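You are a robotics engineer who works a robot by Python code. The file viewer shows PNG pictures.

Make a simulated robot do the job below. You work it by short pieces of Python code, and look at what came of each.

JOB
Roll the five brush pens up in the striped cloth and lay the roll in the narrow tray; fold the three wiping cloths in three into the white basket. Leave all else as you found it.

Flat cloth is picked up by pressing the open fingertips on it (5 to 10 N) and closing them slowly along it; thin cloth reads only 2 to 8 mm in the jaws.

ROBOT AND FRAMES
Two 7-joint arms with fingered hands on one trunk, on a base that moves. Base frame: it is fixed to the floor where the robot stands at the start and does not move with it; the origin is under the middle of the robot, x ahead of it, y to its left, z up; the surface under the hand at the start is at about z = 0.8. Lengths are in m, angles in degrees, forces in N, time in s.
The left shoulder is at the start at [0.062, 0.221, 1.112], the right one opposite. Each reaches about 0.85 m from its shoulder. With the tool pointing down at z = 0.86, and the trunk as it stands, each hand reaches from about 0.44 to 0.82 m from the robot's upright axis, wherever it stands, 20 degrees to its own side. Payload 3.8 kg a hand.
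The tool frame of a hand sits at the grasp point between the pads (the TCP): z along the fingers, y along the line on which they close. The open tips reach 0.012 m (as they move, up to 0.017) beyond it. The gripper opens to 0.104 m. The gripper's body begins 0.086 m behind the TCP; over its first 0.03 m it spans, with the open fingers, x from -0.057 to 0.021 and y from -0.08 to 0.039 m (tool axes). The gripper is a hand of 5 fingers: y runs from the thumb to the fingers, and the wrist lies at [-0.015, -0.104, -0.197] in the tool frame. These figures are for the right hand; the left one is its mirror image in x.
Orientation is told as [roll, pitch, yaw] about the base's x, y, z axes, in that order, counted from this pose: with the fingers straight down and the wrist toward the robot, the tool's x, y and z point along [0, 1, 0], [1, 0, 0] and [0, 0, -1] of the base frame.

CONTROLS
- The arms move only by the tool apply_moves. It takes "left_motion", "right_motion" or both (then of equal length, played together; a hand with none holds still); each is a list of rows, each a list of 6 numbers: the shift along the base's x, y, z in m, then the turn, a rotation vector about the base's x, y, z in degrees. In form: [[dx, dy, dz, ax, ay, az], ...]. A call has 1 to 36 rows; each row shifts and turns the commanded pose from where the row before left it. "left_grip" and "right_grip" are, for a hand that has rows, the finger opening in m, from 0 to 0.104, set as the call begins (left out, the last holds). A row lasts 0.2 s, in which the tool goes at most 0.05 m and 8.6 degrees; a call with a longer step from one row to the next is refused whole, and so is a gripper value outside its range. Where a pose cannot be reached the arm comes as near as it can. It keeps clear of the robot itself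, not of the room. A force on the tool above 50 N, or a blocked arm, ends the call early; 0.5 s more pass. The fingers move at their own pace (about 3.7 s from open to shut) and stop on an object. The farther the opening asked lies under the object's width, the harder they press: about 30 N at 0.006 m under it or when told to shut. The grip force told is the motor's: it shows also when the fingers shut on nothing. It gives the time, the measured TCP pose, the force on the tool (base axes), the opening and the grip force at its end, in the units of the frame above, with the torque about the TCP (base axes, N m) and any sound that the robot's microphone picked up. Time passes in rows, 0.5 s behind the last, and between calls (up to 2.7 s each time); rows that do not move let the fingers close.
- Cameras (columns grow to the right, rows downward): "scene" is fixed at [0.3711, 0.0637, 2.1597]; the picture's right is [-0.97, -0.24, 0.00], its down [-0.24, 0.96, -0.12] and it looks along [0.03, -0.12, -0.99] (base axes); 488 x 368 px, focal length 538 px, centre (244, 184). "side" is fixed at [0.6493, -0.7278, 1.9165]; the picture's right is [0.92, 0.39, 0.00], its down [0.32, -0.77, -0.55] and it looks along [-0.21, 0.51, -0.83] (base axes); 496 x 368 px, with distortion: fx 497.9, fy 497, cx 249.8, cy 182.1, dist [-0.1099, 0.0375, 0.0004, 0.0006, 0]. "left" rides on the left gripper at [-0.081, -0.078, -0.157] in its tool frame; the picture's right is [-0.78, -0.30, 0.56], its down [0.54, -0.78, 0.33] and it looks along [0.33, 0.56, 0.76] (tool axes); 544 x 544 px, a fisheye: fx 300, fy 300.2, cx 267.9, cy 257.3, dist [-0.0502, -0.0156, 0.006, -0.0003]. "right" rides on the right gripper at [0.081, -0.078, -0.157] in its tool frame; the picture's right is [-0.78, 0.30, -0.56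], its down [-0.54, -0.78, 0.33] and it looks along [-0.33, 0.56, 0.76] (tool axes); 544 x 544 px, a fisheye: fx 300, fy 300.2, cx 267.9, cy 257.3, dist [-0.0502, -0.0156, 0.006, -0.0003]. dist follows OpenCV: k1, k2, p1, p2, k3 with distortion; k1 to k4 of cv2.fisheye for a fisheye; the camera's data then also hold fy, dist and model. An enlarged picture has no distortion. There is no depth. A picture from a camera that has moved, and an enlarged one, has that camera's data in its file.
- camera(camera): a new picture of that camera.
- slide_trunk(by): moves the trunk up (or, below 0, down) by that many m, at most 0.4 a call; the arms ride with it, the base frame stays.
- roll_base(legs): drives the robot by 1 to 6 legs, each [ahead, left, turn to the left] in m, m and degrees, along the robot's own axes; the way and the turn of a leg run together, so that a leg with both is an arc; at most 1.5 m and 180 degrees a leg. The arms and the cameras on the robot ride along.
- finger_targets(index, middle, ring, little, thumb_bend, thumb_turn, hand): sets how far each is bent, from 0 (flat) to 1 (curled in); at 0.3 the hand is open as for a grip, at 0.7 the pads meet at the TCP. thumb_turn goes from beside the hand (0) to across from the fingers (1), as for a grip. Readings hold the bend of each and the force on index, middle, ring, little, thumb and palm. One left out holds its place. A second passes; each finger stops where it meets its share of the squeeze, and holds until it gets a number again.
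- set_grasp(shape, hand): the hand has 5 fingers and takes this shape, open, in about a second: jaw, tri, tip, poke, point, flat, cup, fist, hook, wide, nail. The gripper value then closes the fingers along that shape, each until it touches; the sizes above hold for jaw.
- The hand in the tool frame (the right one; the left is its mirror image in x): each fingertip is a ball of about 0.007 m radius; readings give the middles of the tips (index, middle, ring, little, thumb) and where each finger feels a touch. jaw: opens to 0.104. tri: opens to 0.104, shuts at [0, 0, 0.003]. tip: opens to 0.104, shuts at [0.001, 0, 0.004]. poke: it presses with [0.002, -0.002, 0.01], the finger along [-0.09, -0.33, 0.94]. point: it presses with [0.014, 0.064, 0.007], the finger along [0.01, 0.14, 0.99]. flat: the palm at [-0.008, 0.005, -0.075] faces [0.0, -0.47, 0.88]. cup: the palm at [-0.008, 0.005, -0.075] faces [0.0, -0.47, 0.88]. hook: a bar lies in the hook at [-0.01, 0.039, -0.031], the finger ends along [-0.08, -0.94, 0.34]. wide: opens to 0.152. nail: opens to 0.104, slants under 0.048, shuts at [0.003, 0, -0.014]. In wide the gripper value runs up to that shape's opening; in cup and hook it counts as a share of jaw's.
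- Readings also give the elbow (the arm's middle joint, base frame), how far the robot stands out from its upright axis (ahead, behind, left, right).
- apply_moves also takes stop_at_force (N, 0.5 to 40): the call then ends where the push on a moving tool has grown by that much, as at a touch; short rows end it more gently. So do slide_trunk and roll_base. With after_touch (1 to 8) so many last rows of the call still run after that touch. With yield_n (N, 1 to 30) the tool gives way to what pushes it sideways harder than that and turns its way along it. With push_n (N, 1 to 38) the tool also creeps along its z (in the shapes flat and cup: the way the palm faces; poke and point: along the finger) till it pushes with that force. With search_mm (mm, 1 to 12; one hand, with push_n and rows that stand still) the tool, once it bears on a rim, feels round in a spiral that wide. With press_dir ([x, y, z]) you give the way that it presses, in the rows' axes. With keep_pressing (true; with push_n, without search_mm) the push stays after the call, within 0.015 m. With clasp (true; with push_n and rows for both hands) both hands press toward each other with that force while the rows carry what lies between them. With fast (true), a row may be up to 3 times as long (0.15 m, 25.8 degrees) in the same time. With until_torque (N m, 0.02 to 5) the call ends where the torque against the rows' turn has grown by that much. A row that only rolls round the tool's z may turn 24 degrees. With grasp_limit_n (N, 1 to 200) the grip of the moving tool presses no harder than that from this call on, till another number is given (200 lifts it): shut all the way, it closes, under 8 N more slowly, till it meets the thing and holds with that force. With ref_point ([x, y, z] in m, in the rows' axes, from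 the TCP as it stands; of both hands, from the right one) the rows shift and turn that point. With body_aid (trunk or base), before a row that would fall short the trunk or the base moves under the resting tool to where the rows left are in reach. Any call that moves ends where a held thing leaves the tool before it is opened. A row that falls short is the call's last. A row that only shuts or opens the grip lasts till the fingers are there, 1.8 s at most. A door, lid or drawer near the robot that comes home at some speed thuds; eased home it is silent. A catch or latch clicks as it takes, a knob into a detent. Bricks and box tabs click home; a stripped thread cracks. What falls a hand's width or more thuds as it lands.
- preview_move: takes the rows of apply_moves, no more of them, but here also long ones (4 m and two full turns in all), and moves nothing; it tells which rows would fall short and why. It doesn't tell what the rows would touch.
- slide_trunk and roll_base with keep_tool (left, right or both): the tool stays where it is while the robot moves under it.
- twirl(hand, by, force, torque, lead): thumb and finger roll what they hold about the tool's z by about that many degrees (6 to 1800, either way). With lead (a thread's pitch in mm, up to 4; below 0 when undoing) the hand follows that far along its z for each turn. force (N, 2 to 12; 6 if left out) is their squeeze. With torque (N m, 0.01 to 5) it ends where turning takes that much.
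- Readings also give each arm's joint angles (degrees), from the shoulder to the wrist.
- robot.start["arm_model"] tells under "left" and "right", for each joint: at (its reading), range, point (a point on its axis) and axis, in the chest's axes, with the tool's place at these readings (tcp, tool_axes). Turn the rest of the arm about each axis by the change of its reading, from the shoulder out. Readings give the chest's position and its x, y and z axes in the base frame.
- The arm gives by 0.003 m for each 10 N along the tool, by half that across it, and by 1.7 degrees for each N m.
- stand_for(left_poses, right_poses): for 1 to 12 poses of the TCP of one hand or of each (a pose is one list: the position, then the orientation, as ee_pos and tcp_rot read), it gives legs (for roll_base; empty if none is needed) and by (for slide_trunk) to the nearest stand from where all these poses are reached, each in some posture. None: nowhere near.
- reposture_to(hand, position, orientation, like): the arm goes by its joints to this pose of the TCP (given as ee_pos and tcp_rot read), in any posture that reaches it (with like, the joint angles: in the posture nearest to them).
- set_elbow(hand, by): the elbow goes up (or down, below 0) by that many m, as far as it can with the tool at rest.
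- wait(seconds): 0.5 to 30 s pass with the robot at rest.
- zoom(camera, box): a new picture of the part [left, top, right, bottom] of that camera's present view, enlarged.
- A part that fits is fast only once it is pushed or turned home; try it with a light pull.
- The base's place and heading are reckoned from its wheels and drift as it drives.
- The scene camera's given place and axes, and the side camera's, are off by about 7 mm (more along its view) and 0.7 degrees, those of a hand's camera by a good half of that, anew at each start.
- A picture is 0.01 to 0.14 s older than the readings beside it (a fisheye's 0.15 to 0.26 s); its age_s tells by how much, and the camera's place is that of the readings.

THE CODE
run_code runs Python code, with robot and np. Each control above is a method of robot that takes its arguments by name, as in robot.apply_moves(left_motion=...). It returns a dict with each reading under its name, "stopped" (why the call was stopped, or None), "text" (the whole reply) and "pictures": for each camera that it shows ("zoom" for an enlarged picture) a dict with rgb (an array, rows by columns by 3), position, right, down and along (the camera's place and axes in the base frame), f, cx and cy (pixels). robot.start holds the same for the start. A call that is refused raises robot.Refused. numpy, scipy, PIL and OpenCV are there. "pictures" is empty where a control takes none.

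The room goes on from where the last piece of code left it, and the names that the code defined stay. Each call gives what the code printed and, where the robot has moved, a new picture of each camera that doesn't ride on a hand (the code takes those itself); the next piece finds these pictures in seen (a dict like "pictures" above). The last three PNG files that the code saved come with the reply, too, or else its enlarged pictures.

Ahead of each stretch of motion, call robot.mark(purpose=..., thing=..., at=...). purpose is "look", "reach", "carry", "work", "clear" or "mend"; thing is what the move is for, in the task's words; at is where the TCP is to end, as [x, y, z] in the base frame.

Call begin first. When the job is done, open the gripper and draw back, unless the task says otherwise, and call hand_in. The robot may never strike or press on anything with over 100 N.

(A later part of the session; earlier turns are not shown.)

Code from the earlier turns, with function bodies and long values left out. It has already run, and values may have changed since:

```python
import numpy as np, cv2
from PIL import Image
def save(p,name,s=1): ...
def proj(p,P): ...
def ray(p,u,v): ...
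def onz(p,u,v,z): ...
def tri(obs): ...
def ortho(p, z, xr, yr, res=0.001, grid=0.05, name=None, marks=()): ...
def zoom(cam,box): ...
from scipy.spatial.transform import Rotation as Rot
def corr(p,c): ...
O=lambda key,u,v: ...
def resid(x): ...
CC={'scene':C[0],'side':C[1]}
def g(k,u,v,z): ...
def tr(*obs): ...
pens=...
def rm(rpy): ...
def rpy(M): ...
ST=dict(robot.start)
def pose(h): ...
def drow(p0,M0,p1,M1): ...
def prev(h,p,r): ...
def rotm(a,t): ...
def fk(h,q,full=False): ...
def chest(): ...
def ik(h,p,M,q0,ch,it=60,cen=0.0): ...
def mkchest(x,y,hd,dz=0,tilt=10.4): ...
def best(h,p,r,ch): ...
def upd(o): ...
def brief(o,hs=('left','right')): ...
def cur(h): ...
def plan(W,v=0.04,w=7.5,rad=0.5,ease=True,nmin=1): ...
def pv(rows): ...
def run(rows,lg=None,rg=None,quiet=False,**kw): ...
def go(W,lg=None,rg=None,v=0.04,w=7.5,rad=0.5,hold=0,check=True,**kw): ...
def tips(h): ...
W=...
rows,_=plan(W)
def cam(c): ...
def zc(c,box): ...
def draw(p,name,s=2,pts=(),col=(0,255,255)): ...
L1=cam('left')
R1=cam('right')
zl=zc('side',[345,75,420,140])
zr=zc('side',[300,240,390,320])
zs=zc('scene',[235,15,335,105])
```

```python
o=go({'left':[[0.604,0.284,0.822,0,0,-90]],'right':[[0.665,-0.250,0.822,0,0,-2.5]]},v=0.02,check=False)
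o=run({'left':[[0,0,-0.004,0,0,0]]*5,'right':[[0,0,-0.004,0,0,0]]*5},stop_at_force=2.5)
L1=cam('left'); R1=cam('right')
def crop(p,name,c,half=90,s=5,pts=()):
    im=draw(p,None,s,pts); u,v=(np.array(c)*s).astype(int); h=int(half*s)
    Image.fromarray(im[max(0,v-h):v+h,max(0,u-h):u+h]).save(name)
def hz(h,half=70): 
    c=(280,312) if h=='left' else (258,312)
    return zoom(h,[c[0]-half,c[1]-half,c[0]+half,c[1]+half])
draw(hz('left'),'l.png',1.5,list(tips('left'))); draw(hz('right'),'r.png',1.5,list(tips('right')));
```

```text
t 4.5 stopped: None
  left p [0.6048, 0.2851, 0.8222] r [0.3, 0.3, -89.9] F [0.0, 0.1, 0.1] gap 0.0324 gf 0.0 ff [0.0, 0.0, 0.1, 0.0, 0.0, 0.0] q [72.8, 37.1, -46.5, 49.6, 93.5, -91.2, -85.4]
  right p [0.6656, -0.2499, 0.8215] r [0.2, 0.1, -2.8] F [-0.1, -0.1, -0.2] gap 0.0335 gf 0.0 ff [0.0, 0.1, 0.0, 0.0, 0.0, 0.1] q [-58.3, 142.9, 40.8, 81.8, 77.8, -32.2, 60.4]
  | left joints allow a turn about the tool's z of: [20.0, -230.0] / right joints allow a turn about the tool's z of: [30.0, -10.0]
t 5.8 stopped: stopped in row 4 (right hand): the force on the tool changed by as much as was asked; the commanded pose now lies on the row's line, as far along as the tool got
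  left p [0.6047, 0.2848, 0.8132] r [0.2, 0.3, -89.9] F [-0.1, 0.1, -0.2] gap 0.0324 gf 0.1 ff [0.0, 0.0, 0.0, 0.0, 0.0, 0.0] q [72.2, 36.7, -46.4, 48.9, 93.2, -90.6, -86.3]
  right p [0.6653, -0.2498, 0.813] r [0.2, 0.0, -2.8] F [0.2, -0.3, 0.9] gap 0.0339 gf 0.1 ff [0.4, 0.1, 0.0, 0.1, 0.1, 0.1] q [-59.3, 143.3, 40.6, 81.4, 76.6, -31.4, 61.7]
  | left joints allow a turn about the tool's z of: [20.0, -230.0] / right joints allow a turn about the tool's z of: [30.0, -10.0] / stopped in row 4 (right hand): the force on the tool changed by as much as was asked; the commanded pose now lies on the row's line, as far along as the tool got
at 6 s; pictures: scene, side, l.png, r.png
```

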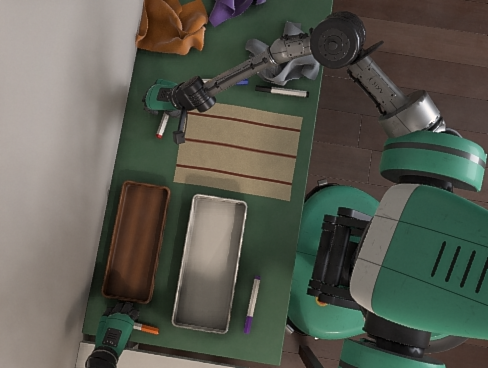

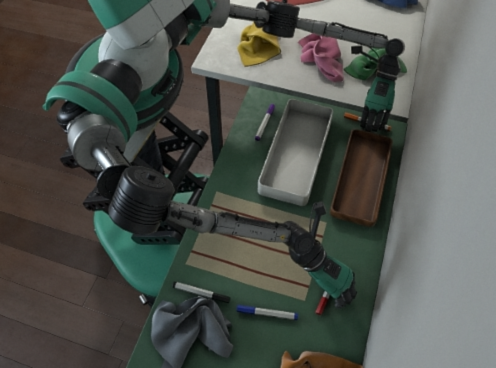

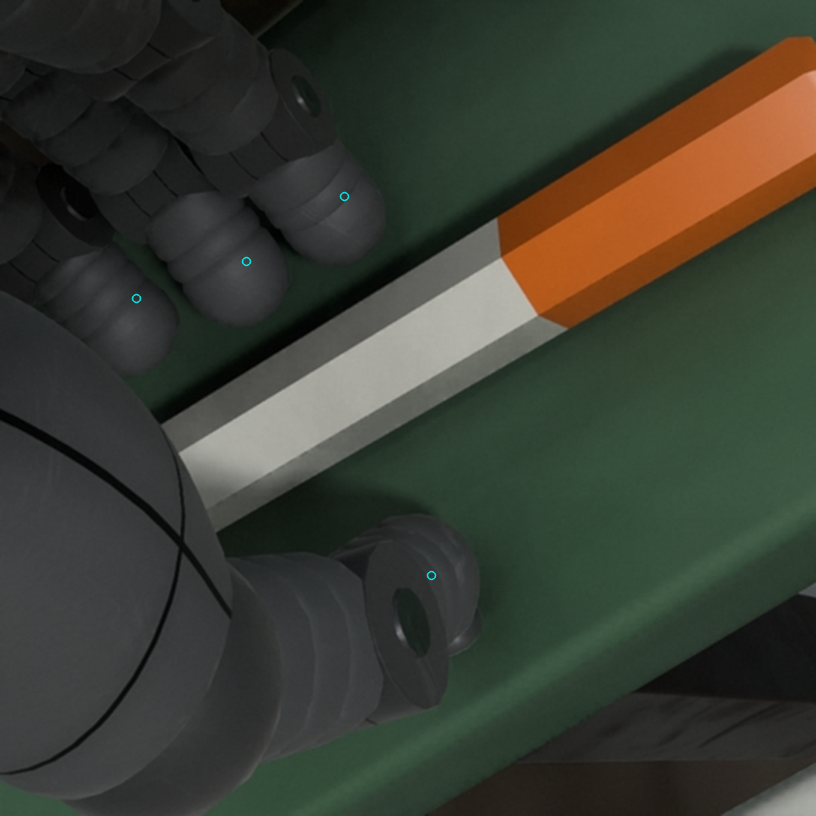

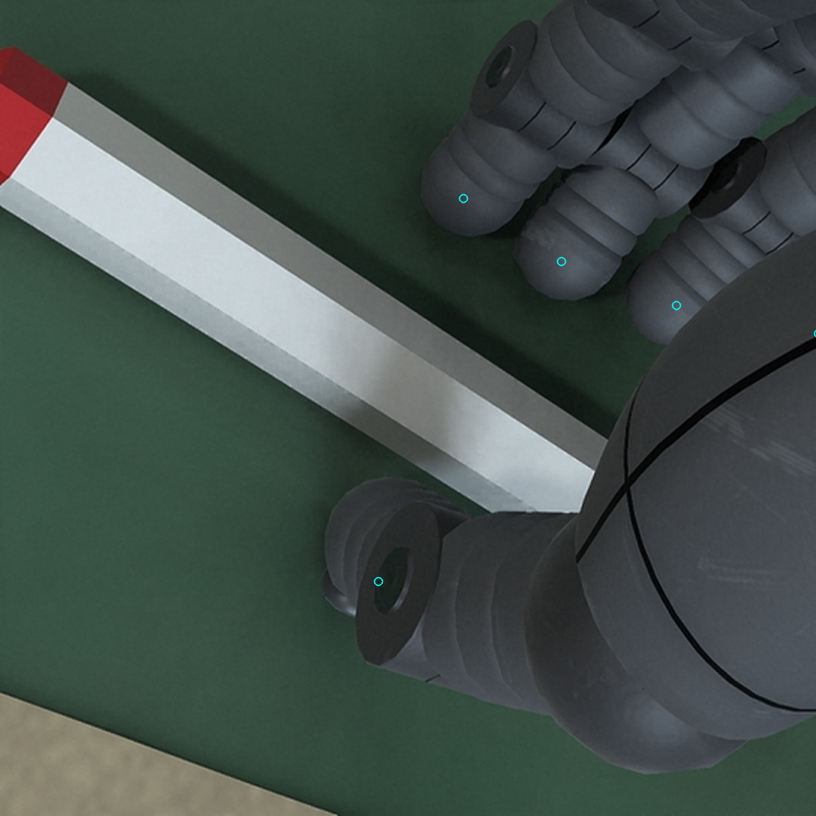

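```python
o=run({'left':[[0,-0.0003,-0.003,0,0,0]]*3},stop_at_force=2.0)
o=run({'left':[[0,0,0.0002,0,0,0]]+[[0]*6]*3,'right':[[0,0,0.0002,0,0,0]]+[[0]*6]*3},lg=0.006,rg=0.006,grasp_limit_n=10)
draw(hz('left'),'l.png',1.5,list(tips('left'))); draw(hz('right'),'r.png',1.5,list(tips('right')));
```

```text
t 6.7 stopped: stopped in row 2 (left hand): the force on the tool changed by as much as was asked; the commanded pose now lies on the row's line, as far along as the tool got
  left p [0.6047, 0.2847, 0.8128] r [0.2, 0.2, -90.0] F [0.1, 0.4, 0.9] gap 0.0324 gf 0.1 ff [1.1, 0.1, 0.0, 0.0, 0.0, 0.0] q [72.2, 36.5, -46.4, 48.6, 93.1, -90.6, -86.5]
  | left joints allow a turn about the tool's z of: [20.0, -230.0] / stopped in row 2 (left hand): the force on the tool changed by as much as was asked; the commanded pose now lies on the row's line, as far along as the tool got
t 8.5 stopped: None
  left p [0.6048, 0.2843, 0.8133] r [0.2, 0.3, -90.0] F [0.0, -0.1, 0.9] gap 0.0129 gf 5.5 ff [2.5, 1.2, 0.7, 0.0, 4.4, 0.0] q [72.2, 36.5, -46.4, 48.6, 93.1, -90.6, -86.4]
  right p [0.6657, -0.2499, 0.8137] r [0.2, 0.0, -2.8] F [0.1, 0.0, 1.5] gap 0.0105 gf 10.2 ff [5.4, 1.9, 1.3, 0.0, 8.0, 0.0] q [-59.2, 143.3, 40.6, 81.3, 76.8, -31.5, 61.5]
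  | left joints allow a turn about the tool's z of: [20.0, -230.0] / right joints allow a turn about the tool's z of: [30.0, -10.0]
at 9 s; pictures: scene, side, l.png, r.png
```

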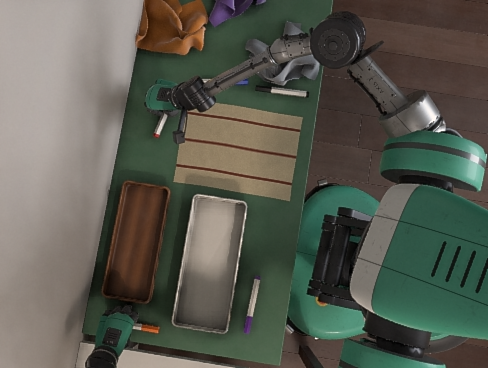

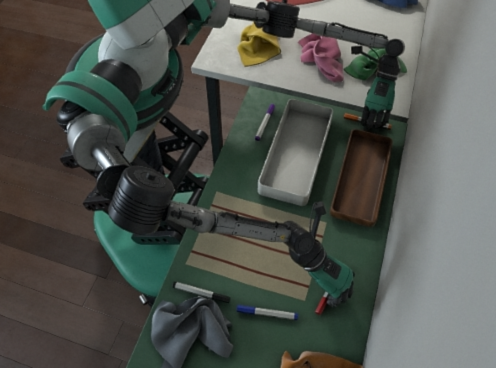

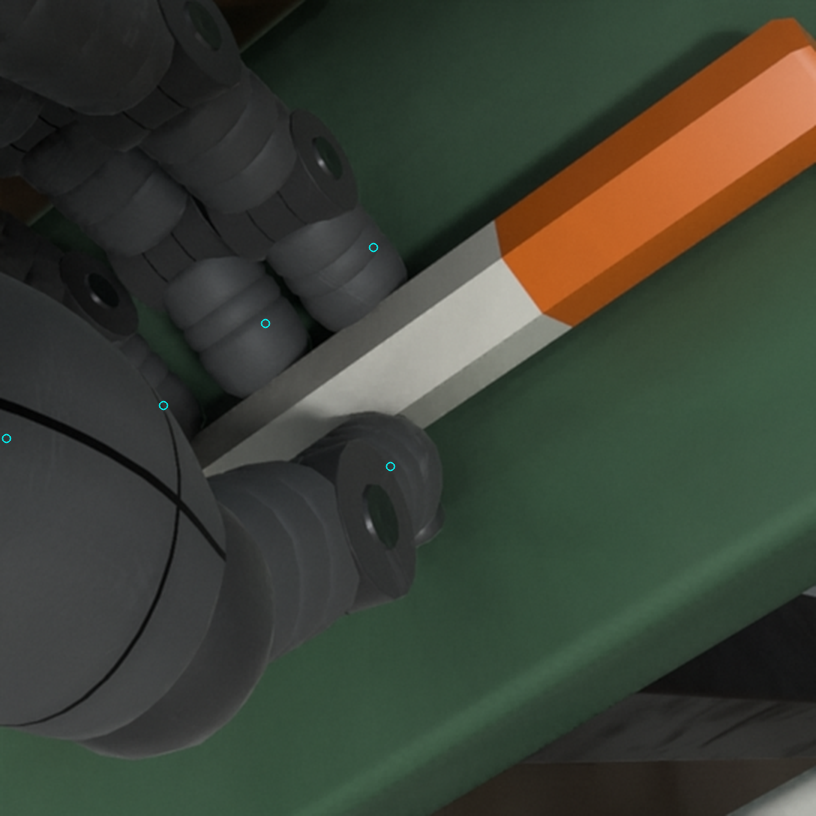

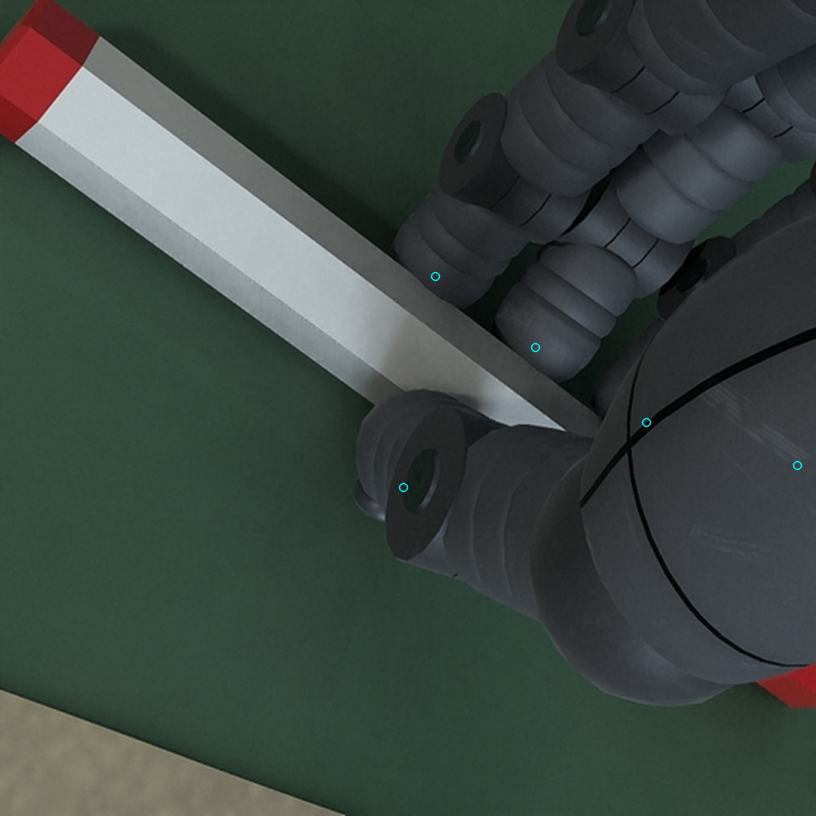

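```python
robot.mark(purpose='carry',thing='red brush pen',at=[0.46,-0.2,0.817])
o=upd(robot.slide_trunk(by=0.12)); brief(o); print(ST['chest position'],ST['chest axes'],ST['trunk travel left (down, up)'],ST['stands out'])
L1=cam('left'); R1=cam('right')
draw(L1,'l.png',2,list(tips('left'))); draw(R1,'r.png',2,list(tips('right')));
print(ST['left_fingertips'],ST['right_fingertips'])
```

```text
t 9.6 stopped: the held thing left the tool; the commanded pose is now the measured one
  left p [0.6061, 0.2849, 0.8383] r [0.0, 0.4, -89.9] F [-0.5, -0.2, -1.1] gap 0.0109 gf 10.1 ff [0.0, 0.1, 0.0, 0.0, 0.0, 0.1] q [73.5, 35.7, -47.9, 46.2, 93.6, -91.3, -86.7]
  right p [0.6664, -0.25, 0.8385] r [0.2, 0.0, -2.8] F [-1.3, 0.3, -0.8] gap 0.0062 gf 9.7 ff [0.0, 0.0, 0.1, 0.0, 0.0, 0.0] q [-59.7, 143.8, 40.5, 80.4, 79.2, -31.6, 59.4]
  | right hand out of reach, approached as far as the arm can: row 1 / stopped: the held thing left the tool; the commanded pose is now the measured one
[0.0195, 0.0002, 1.1337] [[0.9863, 0.0, -0.1648], [0.0, 1.0, -0.0002], [0.1648, 0.0002, 0.9863]] [-0.211, 0.246] [0.71, 0.32, 0.45, 0.46]
[[-0.0061, 0.0095, 0.001], [0.0108, 0.0112, 0.0018], [0.0278, 0.0096, 0.0008], [0.0435, 0.0124, -0.0119], [-0.0011, -0.003, 0.0001]] [[0.0045, 0.0063, 0.0036], [-0.011, 0.0075, 0.0028], [-0.0271, 0.0094, 0.0], [-0.0428, 0.0132, -0.0123], [0.0004, -0.0037, 0.0007]]
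at 10 s; pictures: scene, side, l.png, r.png
```

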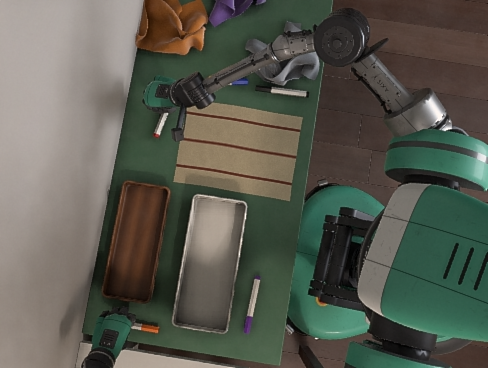

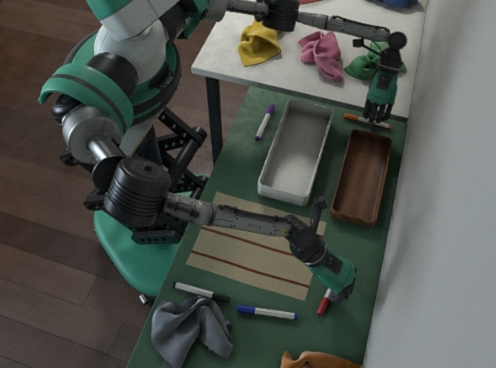

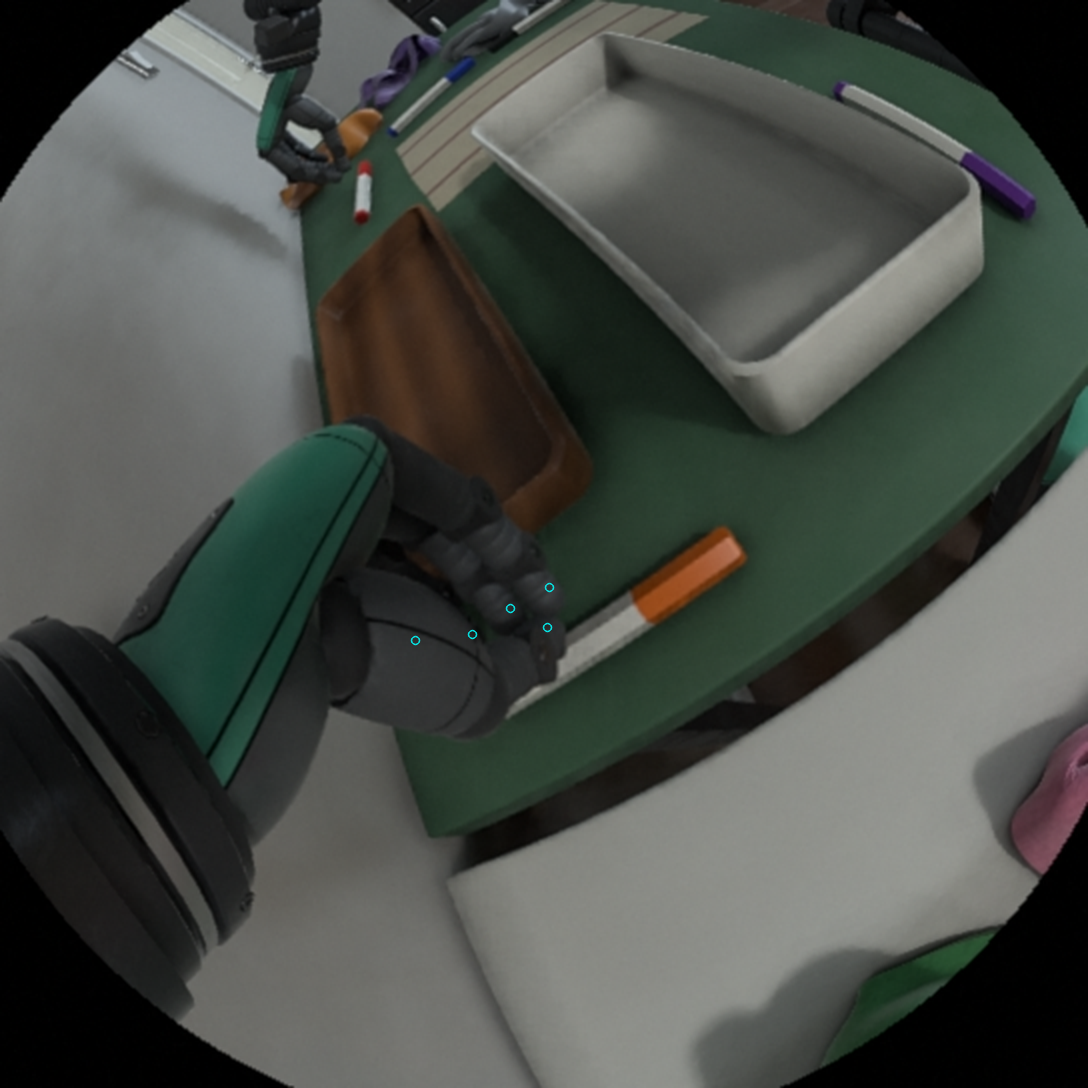

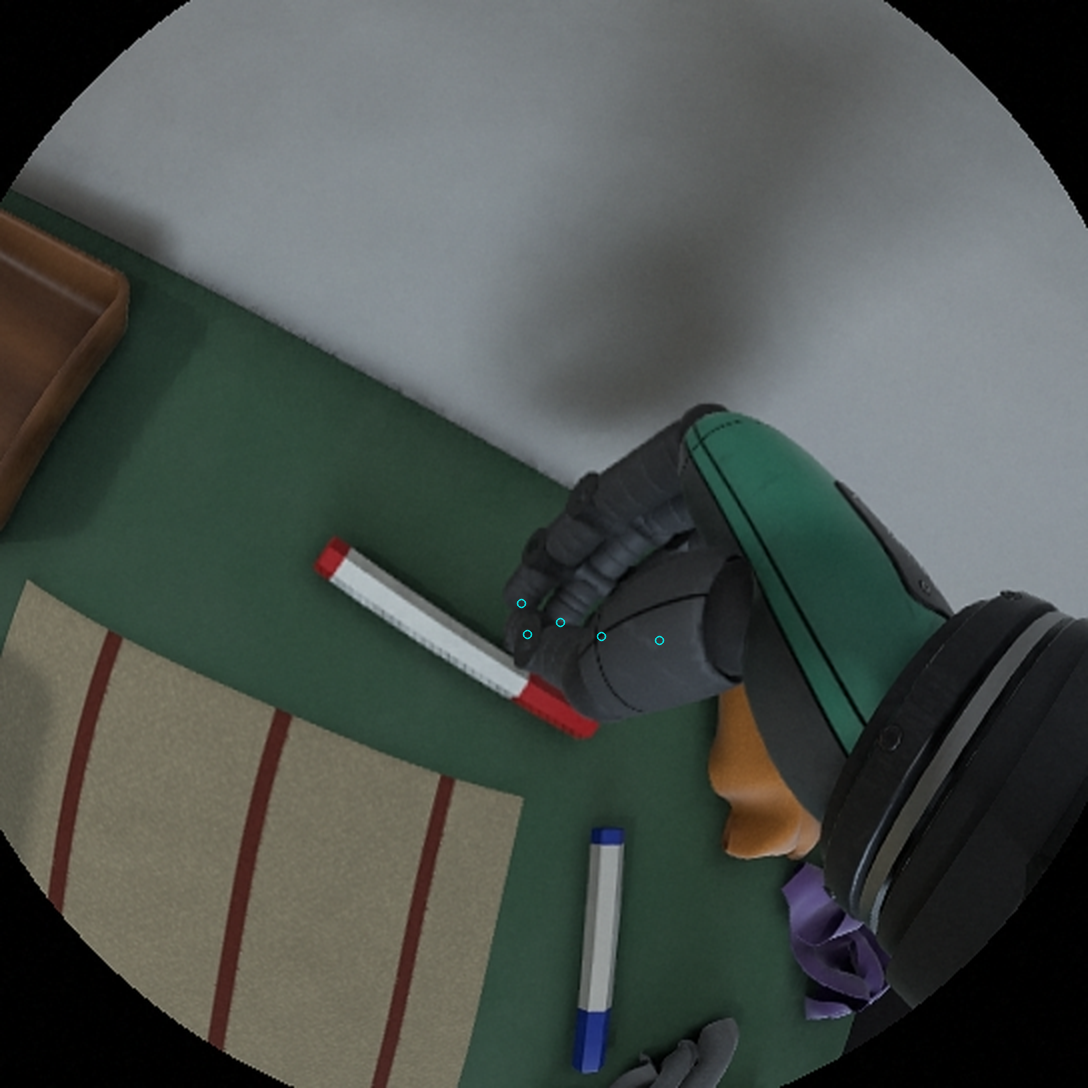

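```python
robot.mark(purpose='mend',thing='orange and red brush pens',at=[0.61,0.284,0.81])
o=run({'left':[[0,0,0.017,0,0,0]]})
o=upd(robot.set_grasp(shape='nail',hand='left')); o=upd(robot.set_grasp(shape='nail',hand='right')); brief(o)
print(ST['left_fingertips'],ST['right_fingertips'],ST['right_elbow'],ST['left_elbow'])
# postures along the elbow's circle for the present right pose
ch=chest(); p,M=pose('right'); q=np.array(ST['right_joint angles'],float)
def swivel(h,p,M,q,ch,sgn,n=14,step=10):
    out=[];d0=None
    for i in range(n):
        t,Mt,P,A=fk(h,q,True); J=np.vstack([np.cross(A,t-P).T,0.25*A.T]); nv=np.linalg.svd(J)[2][-1]
        if d0 is None:
            e0=fk(h,q+nv,True)[2][3]; nv*=np.sign((ch[1]@(e0-P[3]))[2])*sgn
        elif nv@d0<0: nv=-nv
        d0=nv; q,e,a=ik(h,p,M,q+nv*step*1.5,ch); out.append((q.copy(),ch[0]+ch[1]@fk(h,q,True)[2][3],e))
    return out
for q_,el,e in swivel('right',p,M,q,ch,-1,20): print(np.round(q_),el,round(e,4))
```

```text
t 10.3 stopped: None
  left p [0.6057, 0.2844, 0.8599] r [0.2, 0.3, -90.0] F [0.2, 0.0, -0.4] gap 0.0094 gf 10.2 ff [0.0, 0.1, 0.0, 0.0, 0.0, 0.0] q [74.5, 36.2, -47.4, 47.5, 93.7, -92.7, -85.2]
  | left joints allow a turn about the tool's z of: [20.0, -230.0]
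t 12.2 stopped: None
  left p [0.6052, 0.2846, 0.8601] r [0.2, 0.3, -90.0] F [0.1, 0.1, -0.1] gap 0.0983 gf 0.0 ff [0.0, 0.0, 0.0, 0.0, 0.0, 0.1] q [74.5, 36.2, -47.4, 47.4, 93.7, -92.7, -85.2]
  right p [0.666, -0.2503, 0.845] r [0.3, -0.4, -2.8] F [-0.5, 0.0, 0.3] gap 0.0998 gf 0.1 ff [0.1, 0.1, 0.1, 0.1, 0.0, 0.0] q [-59.7, 143.8, 40.6, 80.2, 79.4, -31.6, 59.2]
[[0.0003, 0.0579, 0.0018], [0.0088, -0.0041, -0.0466], [0.0247, -0.0072, -0.0555], [0.0373, -0.0085, -0.0619], [0.0001, -0.0602, 0.0007]] [[-0.0002, 0.055, 0.0029], [-0.0086, -0.0045, -0.0456], [-0.0253, -0.0069, -0.0536], [-0.0359, -0.0089, -0.0567], [0.0001, -0.0576, 0.0019]] [0.2939, -0.3781, 1.198] [0.2898, 0.3762, 1.0449]
[-65. 139.  51.  80.  74. -37.  57.] [ 0.2892 -0.3935  1.1751] 0.0001
[-66. 139.  52.  80.  73. -38.  57.] [ 0.2887 -0.3947  1.1728] 0.0001
[-66. 139.  52.  80.  73. -38.  57.] [ 0.2887 -0.3947  1.1728] 0.0
[-66. 139.  52.  80.  73. -38.  57.] [ 0.2887 -0.3947  1.1728] 0.0
[-66. 139.  52.  80.  73. -38.  57.] [ 0.2887 -0.3947  1.1728] 0.0
[-66. 139.  52.  80.  73. -38.  57.] [ 0.2887 -0.3947  1.1728] 0.0
[-66. 139.  52.  80.  73. -38.  57.] [ 0.2887 -0.3947  1.1728] 0.0
[-66. 139.  52.  80.  73. -38.  57.] [ 0.2887 -0.3947  1.1728] 0.0
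[-66. 139.  52.  80.  73. -38.  57.] [ 0.2887 -0.3947  1.1728] 0.0
[-66. 139.  52.  80.  73. -38.  57.] [ 0.2887 -0.3947  1.1728] 0.0
[-66. 139.  52.  80.  73. -38.  57.] [ 0.2887 -0.3947  1.1728] 0.0
[-66. 139.  52.  80.  73. -38.  57.] [ 0.2887 -0.3947  1.1728] 0.0
[-66. 139.  52.  80.  73. -38.  57.] [ 0.2887 -0.3947  1.1728] 0.0
[-66. 139.  52.  80.  73. -38.  57.] [ 0.2887 -0.3947  1.1728] 0.0
[-66. 139.  52.  80.  73. -38.  57.] [ 0.2887 -0.3947  1.1728] 0.0
[-66. 139.  52.  80.  73. -38.  57.] [ 0.2887 -0.3947  1.1728] 0.0
[-66. 139.  52.  80.  73. -38.  57.] [ 0.2887 -0.3947  1.1728] 0.0
[-66. 139.  52.  80.  73. -38.  57.] [ 0.2887 -0.3947  1.1728] 0.0
[-66. 139.  52.  80.  73. -38.  57.] [ 0.2887 -0.3947  1.1728] 0.0
[-66. 139.  52.  80.  73. -38.  57.] [ 0.2887 -0.3947  1.1728] 0.0
at 12 s; pictures: scene, side
```

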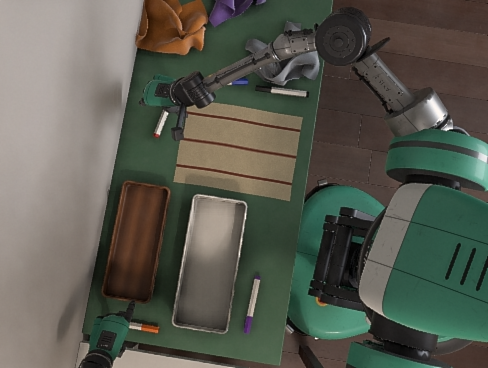

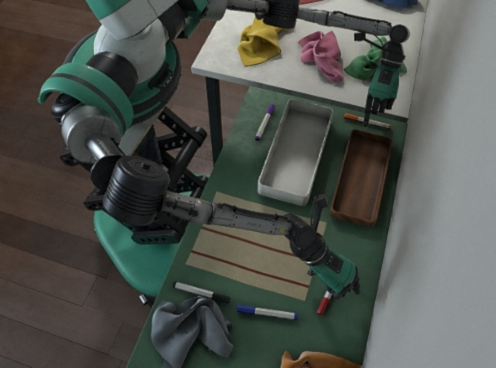

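```python
ZT=0.801
a,b=onz(L1,735/2,543/2,0.809),onz(L1,640/2,608/2,0.811); c=onz(L1,520/2,692/2,0.809); print(a,b,c)
d=(c-a)[:2]; d/=np.linalg.norm(d); oc=a[:2]+d*0.07; oy=np.degrees(np.arctan2(d[1],d[0]))-90; print(oc,oy)
a,b=onz(R1,326/2,561/2,0.809),onz(R1,590/2,729/2,0.809); print(a,b,np.linalg.norm(a-b)); rc=(a+b)[:2]/2; ry=np.degrees(np.arctan2(*(a-b)[1::-1]))-90; print(rc,ry)
rows,_=plan({'left':[[oc[0],oc[1],0.83,0,0,oy]],'right':[[rc[0],rc[1],0.825,0,0,ry]]},v=0.02)
# hold the height for the first rows while the fingers narrow past the tray's rim
rows={h:[[0]*6]*5+r for h,r in rows.items()}
pv(rows)
o=run(rows,lg=0.028,rg=0.028); print(ST['left_fingertips'],ST['right_fingertips'])
draw(hz('left',100),'l.png',1.5,list(tips('left'))); draw(hz('right',100),'r.png',1.5,list(tips('right')));
```

```text
[0.5433 0.2842 0.809 ] [0.5827 0.2871 0.811 ] [0.6399 0.2922 0.809 ]
[0.6131 0.29  ] -85.25590185626162
[ 0.6636 -0.1857  0.809 ] [ 0.6509 -0.3039  0.809 ] 0.11897299952602049
[ 0.6573 -0.2448] -6.128881701122779
preview 8 rows: every row is in reach
t 15.8 stopped: None
  left p [0.6136, 0.29, 0.8303] r [0.1, 0.0, -85.4] F [0.1, 0.1, 0.1] gap 0.0277 gf 0.0 ff [0.0, 0.0, 0.0, 0.1, 0.0, 0.0] q [72.9, 34.6, -46.9, 42.9, 92.6, -88.5, -85.7]
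  right p [0.6568, -0.2446, 0.8246] r [-0.2, -0.1, -6.0] F [-0.4, 0.1, 0.3] gap 0.0281 gf 0.0 ff [0.0, 0.1, 0.1, 0.1, 0.0, 0.0] q [-60.8, 145.3, 39.3, 81.9, 72.9, -32.9, 69.7]
  | left joints allow a turn about the tool's z of: [10.0, -210.0] / right joints allow a turn about the tool's z of: [20.0, -10.0]
[[-0.0023, 0.0218, -0.0125], [0.0088, -0.0041, -0.0466], [0.0247, -0.0072, -0.0555], [0.0355, -0.0082, -0.0617], [-0.0022, -0.0211, -0.0148]] [[0.0026, 0.0209, -0.0144], [-0.0095, -0.0045, -0.0466], [-0.0249, -0.0073, -0.0549], [-0.0365, -0.0082, -0.0624], [0.0023, -0.023, -0.0149]]
at 16 s; pictures: scene, side, l.png, r.png
```

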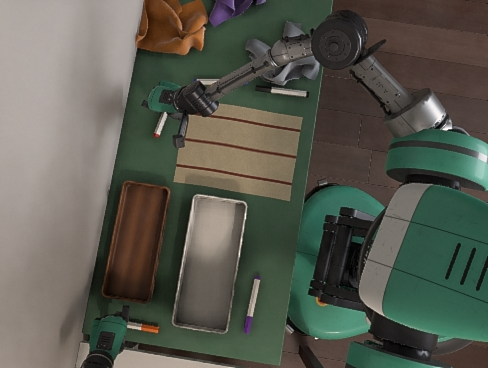

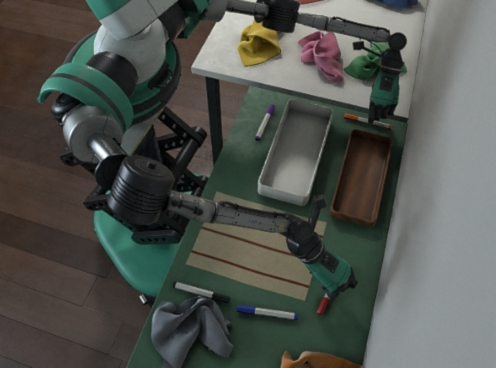

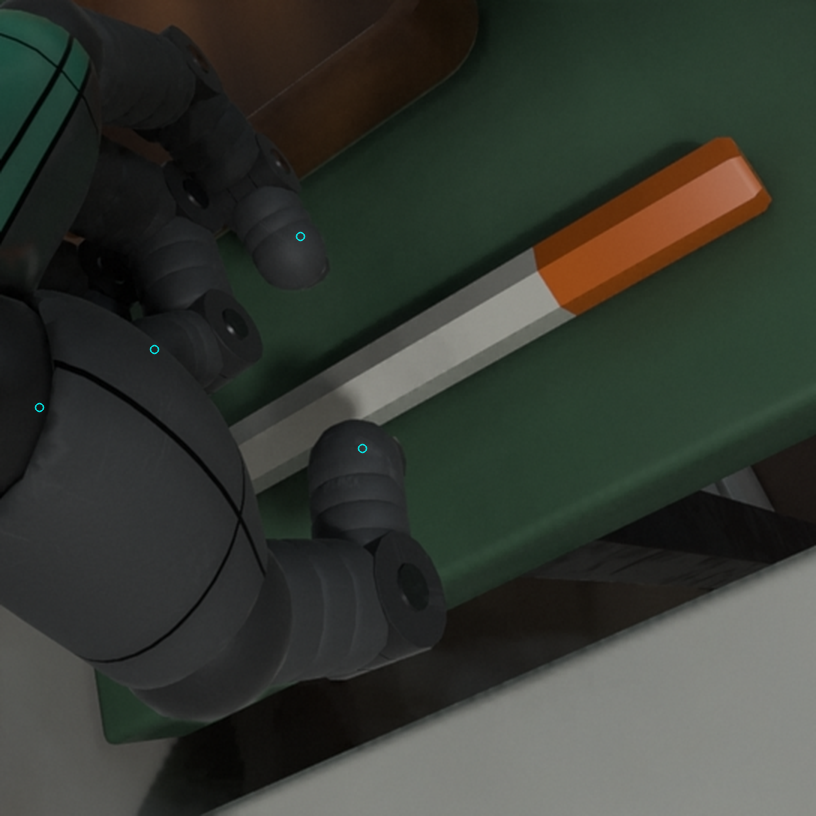

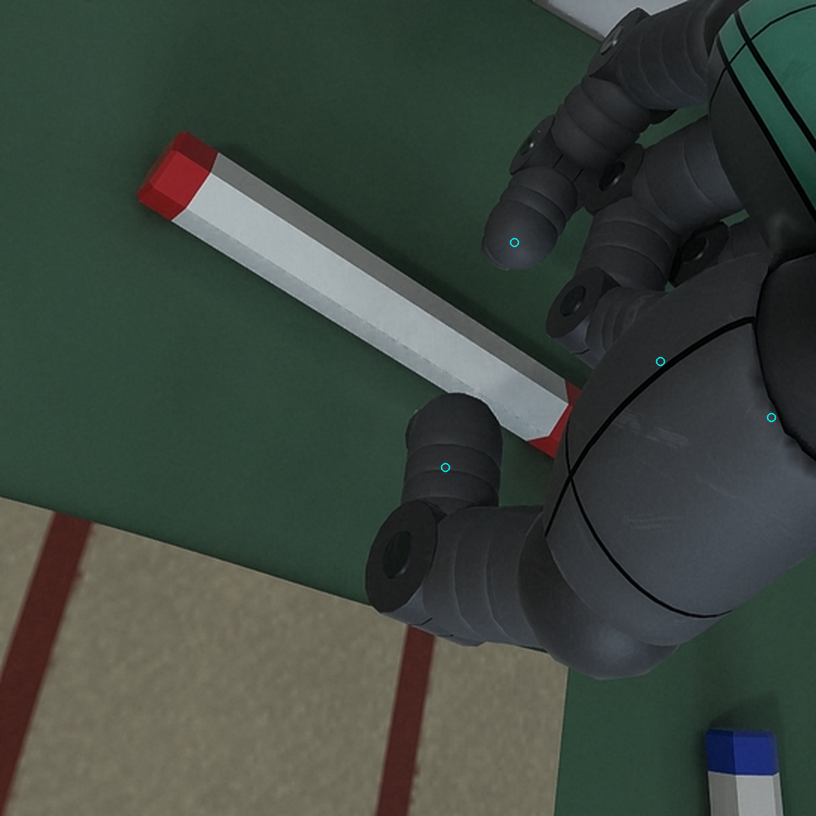

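```python
W={'left':[[0.6115,0.2898,0.803,0,0,-85.4]],'right':[[0.6560,-0.2565,0.812,0,0,-5.5],[0.6560,-0.2575,0.803,0,0,-5.5]]}
W['left']=[[0.6115,0.2898,0.812,0,0,-85.4]]+W['left']
rows,_=plan(W,v=0.012)
ok=pv({h:r+[[0,0,-0.012,0,0,0]] for h,r in rows.items()})
if ok:
    robot.mark(purpose='reach',thing='orange and red brush pens',at=[0.6115,0.29,0.795])
    o=run(rows)
    o=run({'left':[[0]*6]*4,'right':[[0]*6]*4},push_n=3)
    draw(hz('left',100),'l.png',1.5,list(tips('left'))); draw(hz('right',100),'r.png',1.5,list(tips('right')));
```

```text
preview 5 rows: every row is in reach
t 17.1 stopped: None
  left p [0.6114, 0.29, 0.8031] r [0.1, 0.0, -85.4] F [0.3, 0.3, 0.1] gap 0.0277 gf 0.1 ff [0.0, 0.1, 0.1, 0.1, 0.1, 0.1] q [71.0, 33.4, -46.7, 40.8, 92.1, -86.5, -88.3]
  right p [0.6564, -0.2574, 0.8035] r [0.2, 0.1, -5.5] F [-0.3, 0.2, 0.1] gap 0.0281 gf 0.1 ff [0.1, 0.0, 0.0, 0.0, 0.1, 0.1] q [-63.4, 144.6, 38.7, 80.0, 72.1, -29.9, 68.9]
  | left joints allow a turn about the tool's z of: [10.0, -210.0] / right joints allow a turn about the tool's z of: [10.0, -10.0]
t 18.2 stopped: None
  left p [0.6114, 0.2899, 0.7982] r [0.1, 0.0, -85.3] F [0.1, 0.0, -0.1] gap 0.0277 gf 0.0 ff [0.0, 0.0, 0.1, 0.0, 0.0, 0.1] q [70.8, 33.0, -46.7, 39.9, 92.0, -86.2, -88.9]
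  right p [0.6561, -0.258, 0.7989] r [0.2, 0.1, -5.5] F [-0.2, 0.4, 0.4] gap 0.0281 gf 0.0 ff [0.1, 0.1, 0.0, 0.0, 0.0, 0.0] q [-64.0, 144.8, 38.6, 79.7, 71.5, -29.5, 69.6]
  | left joints allow a turn about the tool's z of: [10.0, -210.0] / right joints allow a turn about the tool's z of: [10.0, -10.0]
at 18 s; pictures: scene, side, l.png, r.png
```

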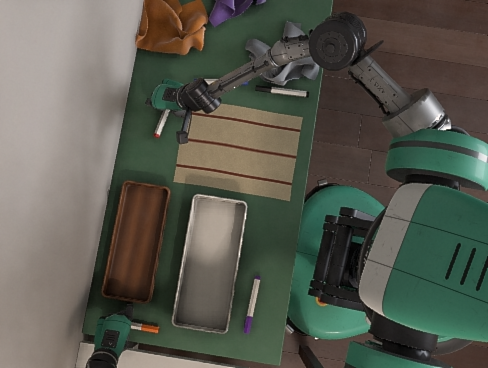

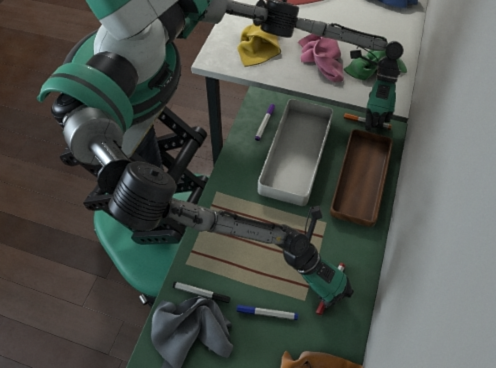

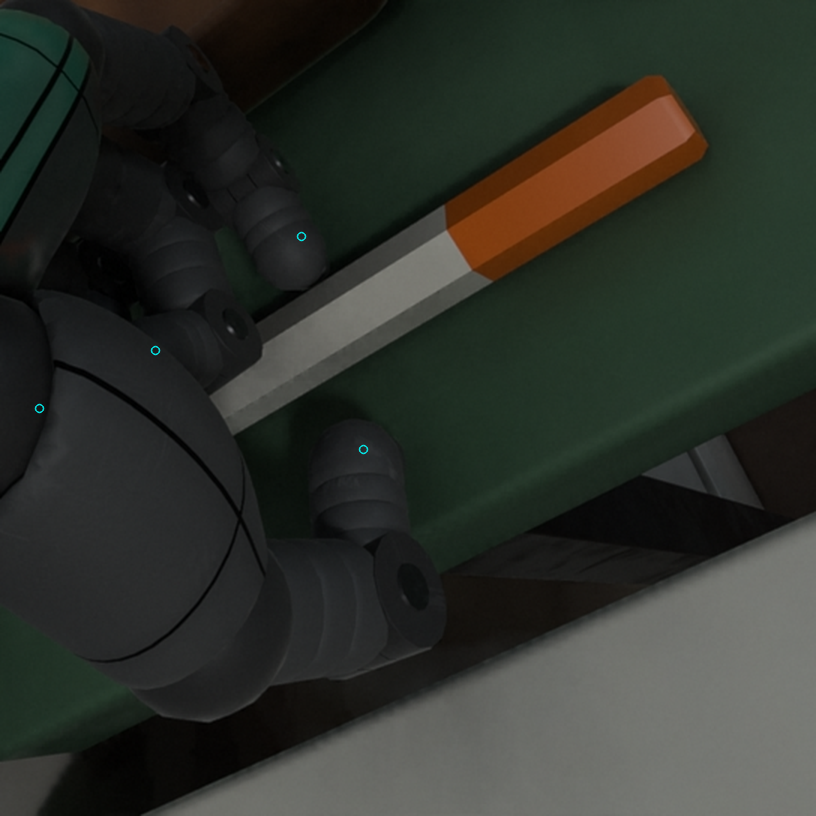

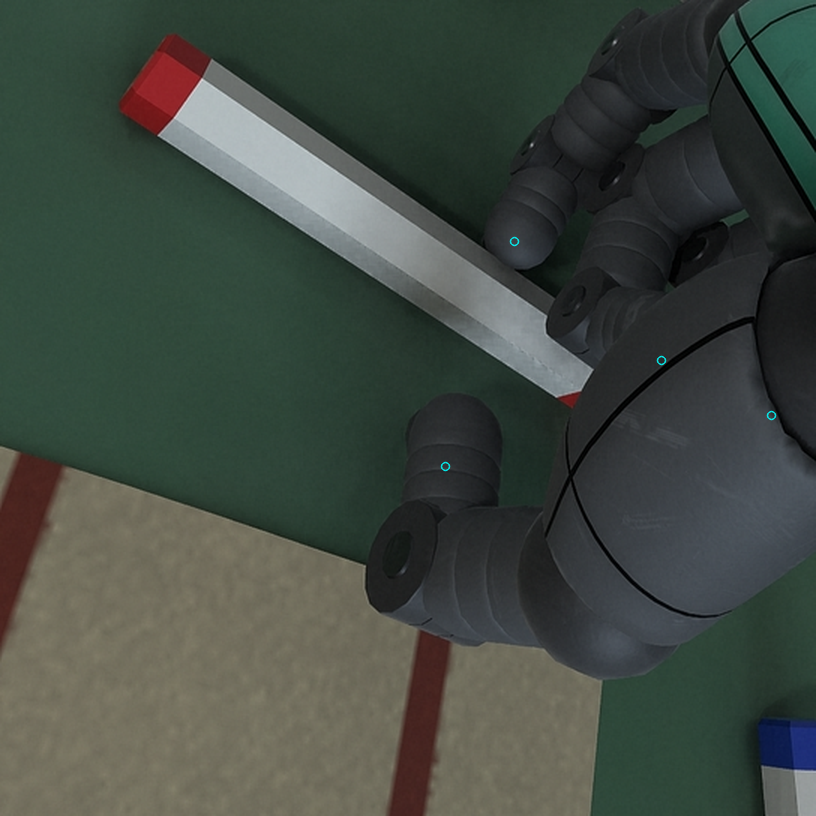

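```python
o=run({'left':[[0,-0.003,-0.001,0,0,0]]+[[0]*6]*5,'right':[[0.004,0,-0.001,0,0,0]]+[[0]*6]*5},push_n=3)
if min(ST['left_ft_force'][2],ST['right_ft_force'][2])>1.5:
    o=run({'left':[[0]*6]*5,'right':[[0]*6]*5},lg=0.0,rg=0.0,push_n=3,grasp_limit_n=5)
    print(ST['left_fingertips'],ST['right_fingertips'])
draw(hz('left',100),'l.png',1.5,list(tips('left'))); draw(hz('right',100),'r.png',1.5,list(tips('right')));
```

```text
t 19.9 stopped: None
  left p [0.6109, 0.2869, 0.7934] r [0.1, -0.1, -85.3] F [0.7, 0.5, 2.5] gap 0.0285 gf 0.0 ff [1.7, 0.0, 0.1, 0.1, 1.0, 0.0] q [70.3, 32.6, -46.7, 39.7, 91.9, -85.7, -89.1]
  right p [0.6603, -0.2573, 0.7936] r [0.3, 0.0, -5.5] F [-0.5, -0.9, 4.3] gap 0.0285 gf 0.1 ff [2.8, 0.1, 0.0, 0.0, 1.3, 0.0] q [-65.4, 145.7, 38.9, 77.7, 71.9, -28.8, 69.2]
  | left joints allow a turn about the tool's z of: [10.0, -210.0] / right joints allow a turn about the tool's z of: [0.0, -10.0]
t 22.2 stopped: None
  left p [0.6111, 0.2866, 0.7935] r [0.1, -0.1, -85.3] F [0.8, -0.1, 2.8] gap 0.0117 gf 5.0 ff [6.8, 0.0, 0.0, 0.1, 4.7, 0.1] q [70.3, 32.6, -46.7, 39.8, 91.9, -85.7, -89.1]
  right p [0.6602, -0.2575, 0.7938] r [0.2, 0.0, -5.5] F [0.1, 0.0, 3.3] gap 0.0121 gf 5.0 ff [6.2, 0.0, 0.0, 0.0, 4.8, 0.0] q [-65.3, 145.6, 38.8, 77.9, 72.0, -28.9, 69.0]
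  | left joints allow a turn about the tool's z of: [10.0, -210.0] / right joints allow a turn about the tool's z of: [10.0, -10.0]
[[-0.004, 0.0124, -0.0145], [0.009, -0.003, -0.0556], [0.0253, -0.0061, -0.0635], [0.0363, -0.0062, -0.0692], [-0.0035, -0.0154, -0.0152]] [[0.0039, 0.012, -0.014], [-0.0078, -0.0037, -0.0573], [-0.025, -0.0062, -0.0635], [-0.0371, -0.0061, -0.0691], [0.0025, -0.0142, -0.015]]
at 22 s; pictures: scene, side, l.png, r.png
```

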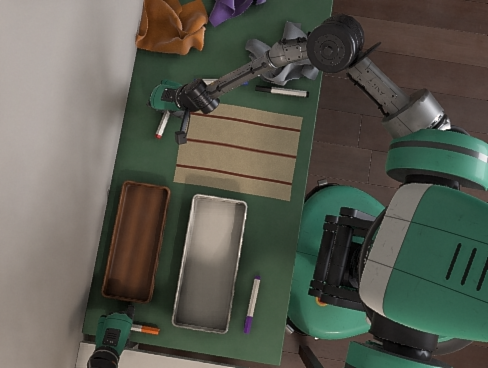

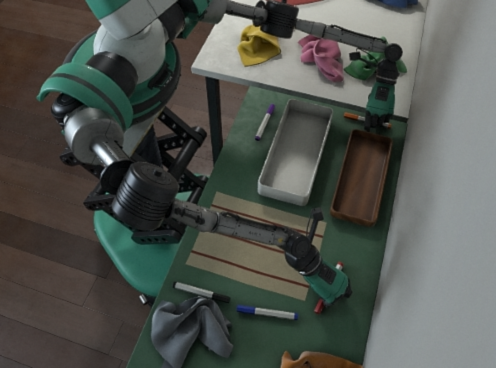

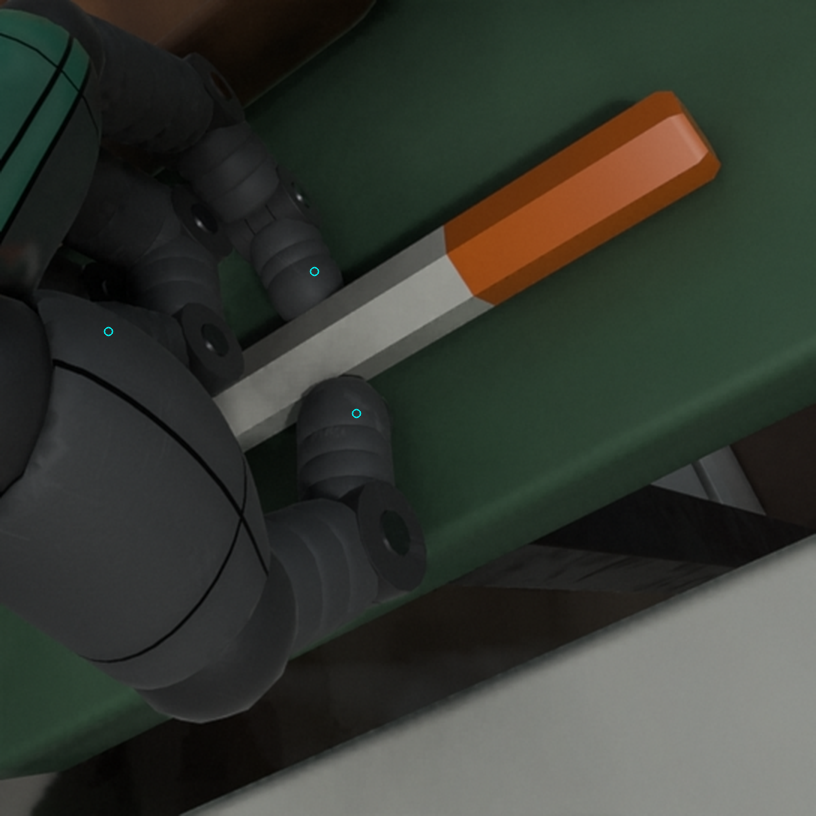

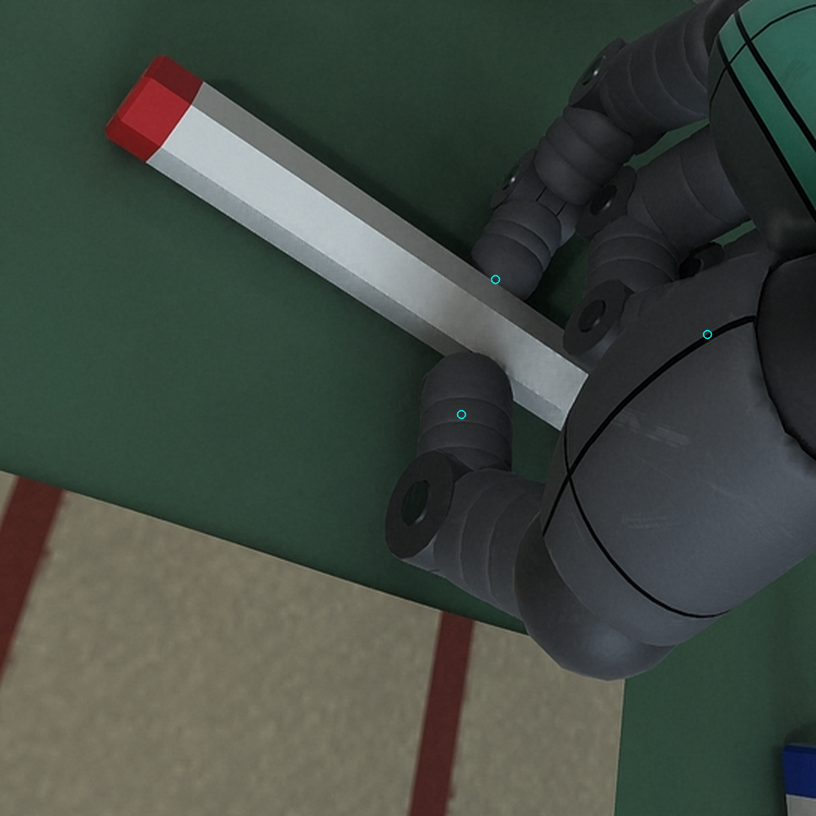

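```python
robot.mark(purpose='carry',thing='red brush pen',at=[0.46,-0.2,0.80])
o=run({'left':[[0,0,0.008,0,0,0]]*4,'right':[[0,0,0.008,0,0,0]]*4})
print(ST['left_fingertips'],ST['right_fingertips'])
L1=cam('left'); R1=cam('right')
draw(L1,'l.png',2,list(tips('left'))); draw(R1,'r.png',2,list(tips('right')));
```

```text
t 23.4 stopped: None
  left p [0.6112, 0.2872, 0.8241] r [0.1, 0.0, -85.3] F [0.2, 0.2, -0.3] gap 0.0109 gf 5.3 ff [4.3, 0.0, 0.0, 0.0, 4.1, 0.0] q [71.5, 34.6, -45.8, 44.2, 91.8, -88.1, -85.4]
  right p [0.6605, -0.2574, 0.8248] r [0.2, 0.1, -5.5] F [-0.1, 0.3, -0.2] gap 0.0113 gf 4.5 ff [4.4, 0.0, 0.1, 0.0, 4.2, 0.0] q [-61.1, 144.2, 39.2, 80.3, 75.7, -31.3, 65.3]
  | left joints allow a turn about the tool's z of: [10.0, -210.0] / right joints allow a turn about the tool's z of: [20.0, -10.0]
[[-0.004, 0.0124, -0.0145], [0.0091, -0.003, -0.0571], [0.0253, -0.0063, -0.0641], [0.0363, -0.0062, -0.0692], [-0.0035, -0.0154, -0.0152]] [[0.0039, 0.012, -0.014], [-0.0078, -0.0037, -0.0573], [-0.025, -0.0054, -0.064], [-0.0374, -0.0055, -0.0696], [0.0018, -0.0157, -0.0148]]
at 23 s; pictures: scene, side, l.png, r.png
```

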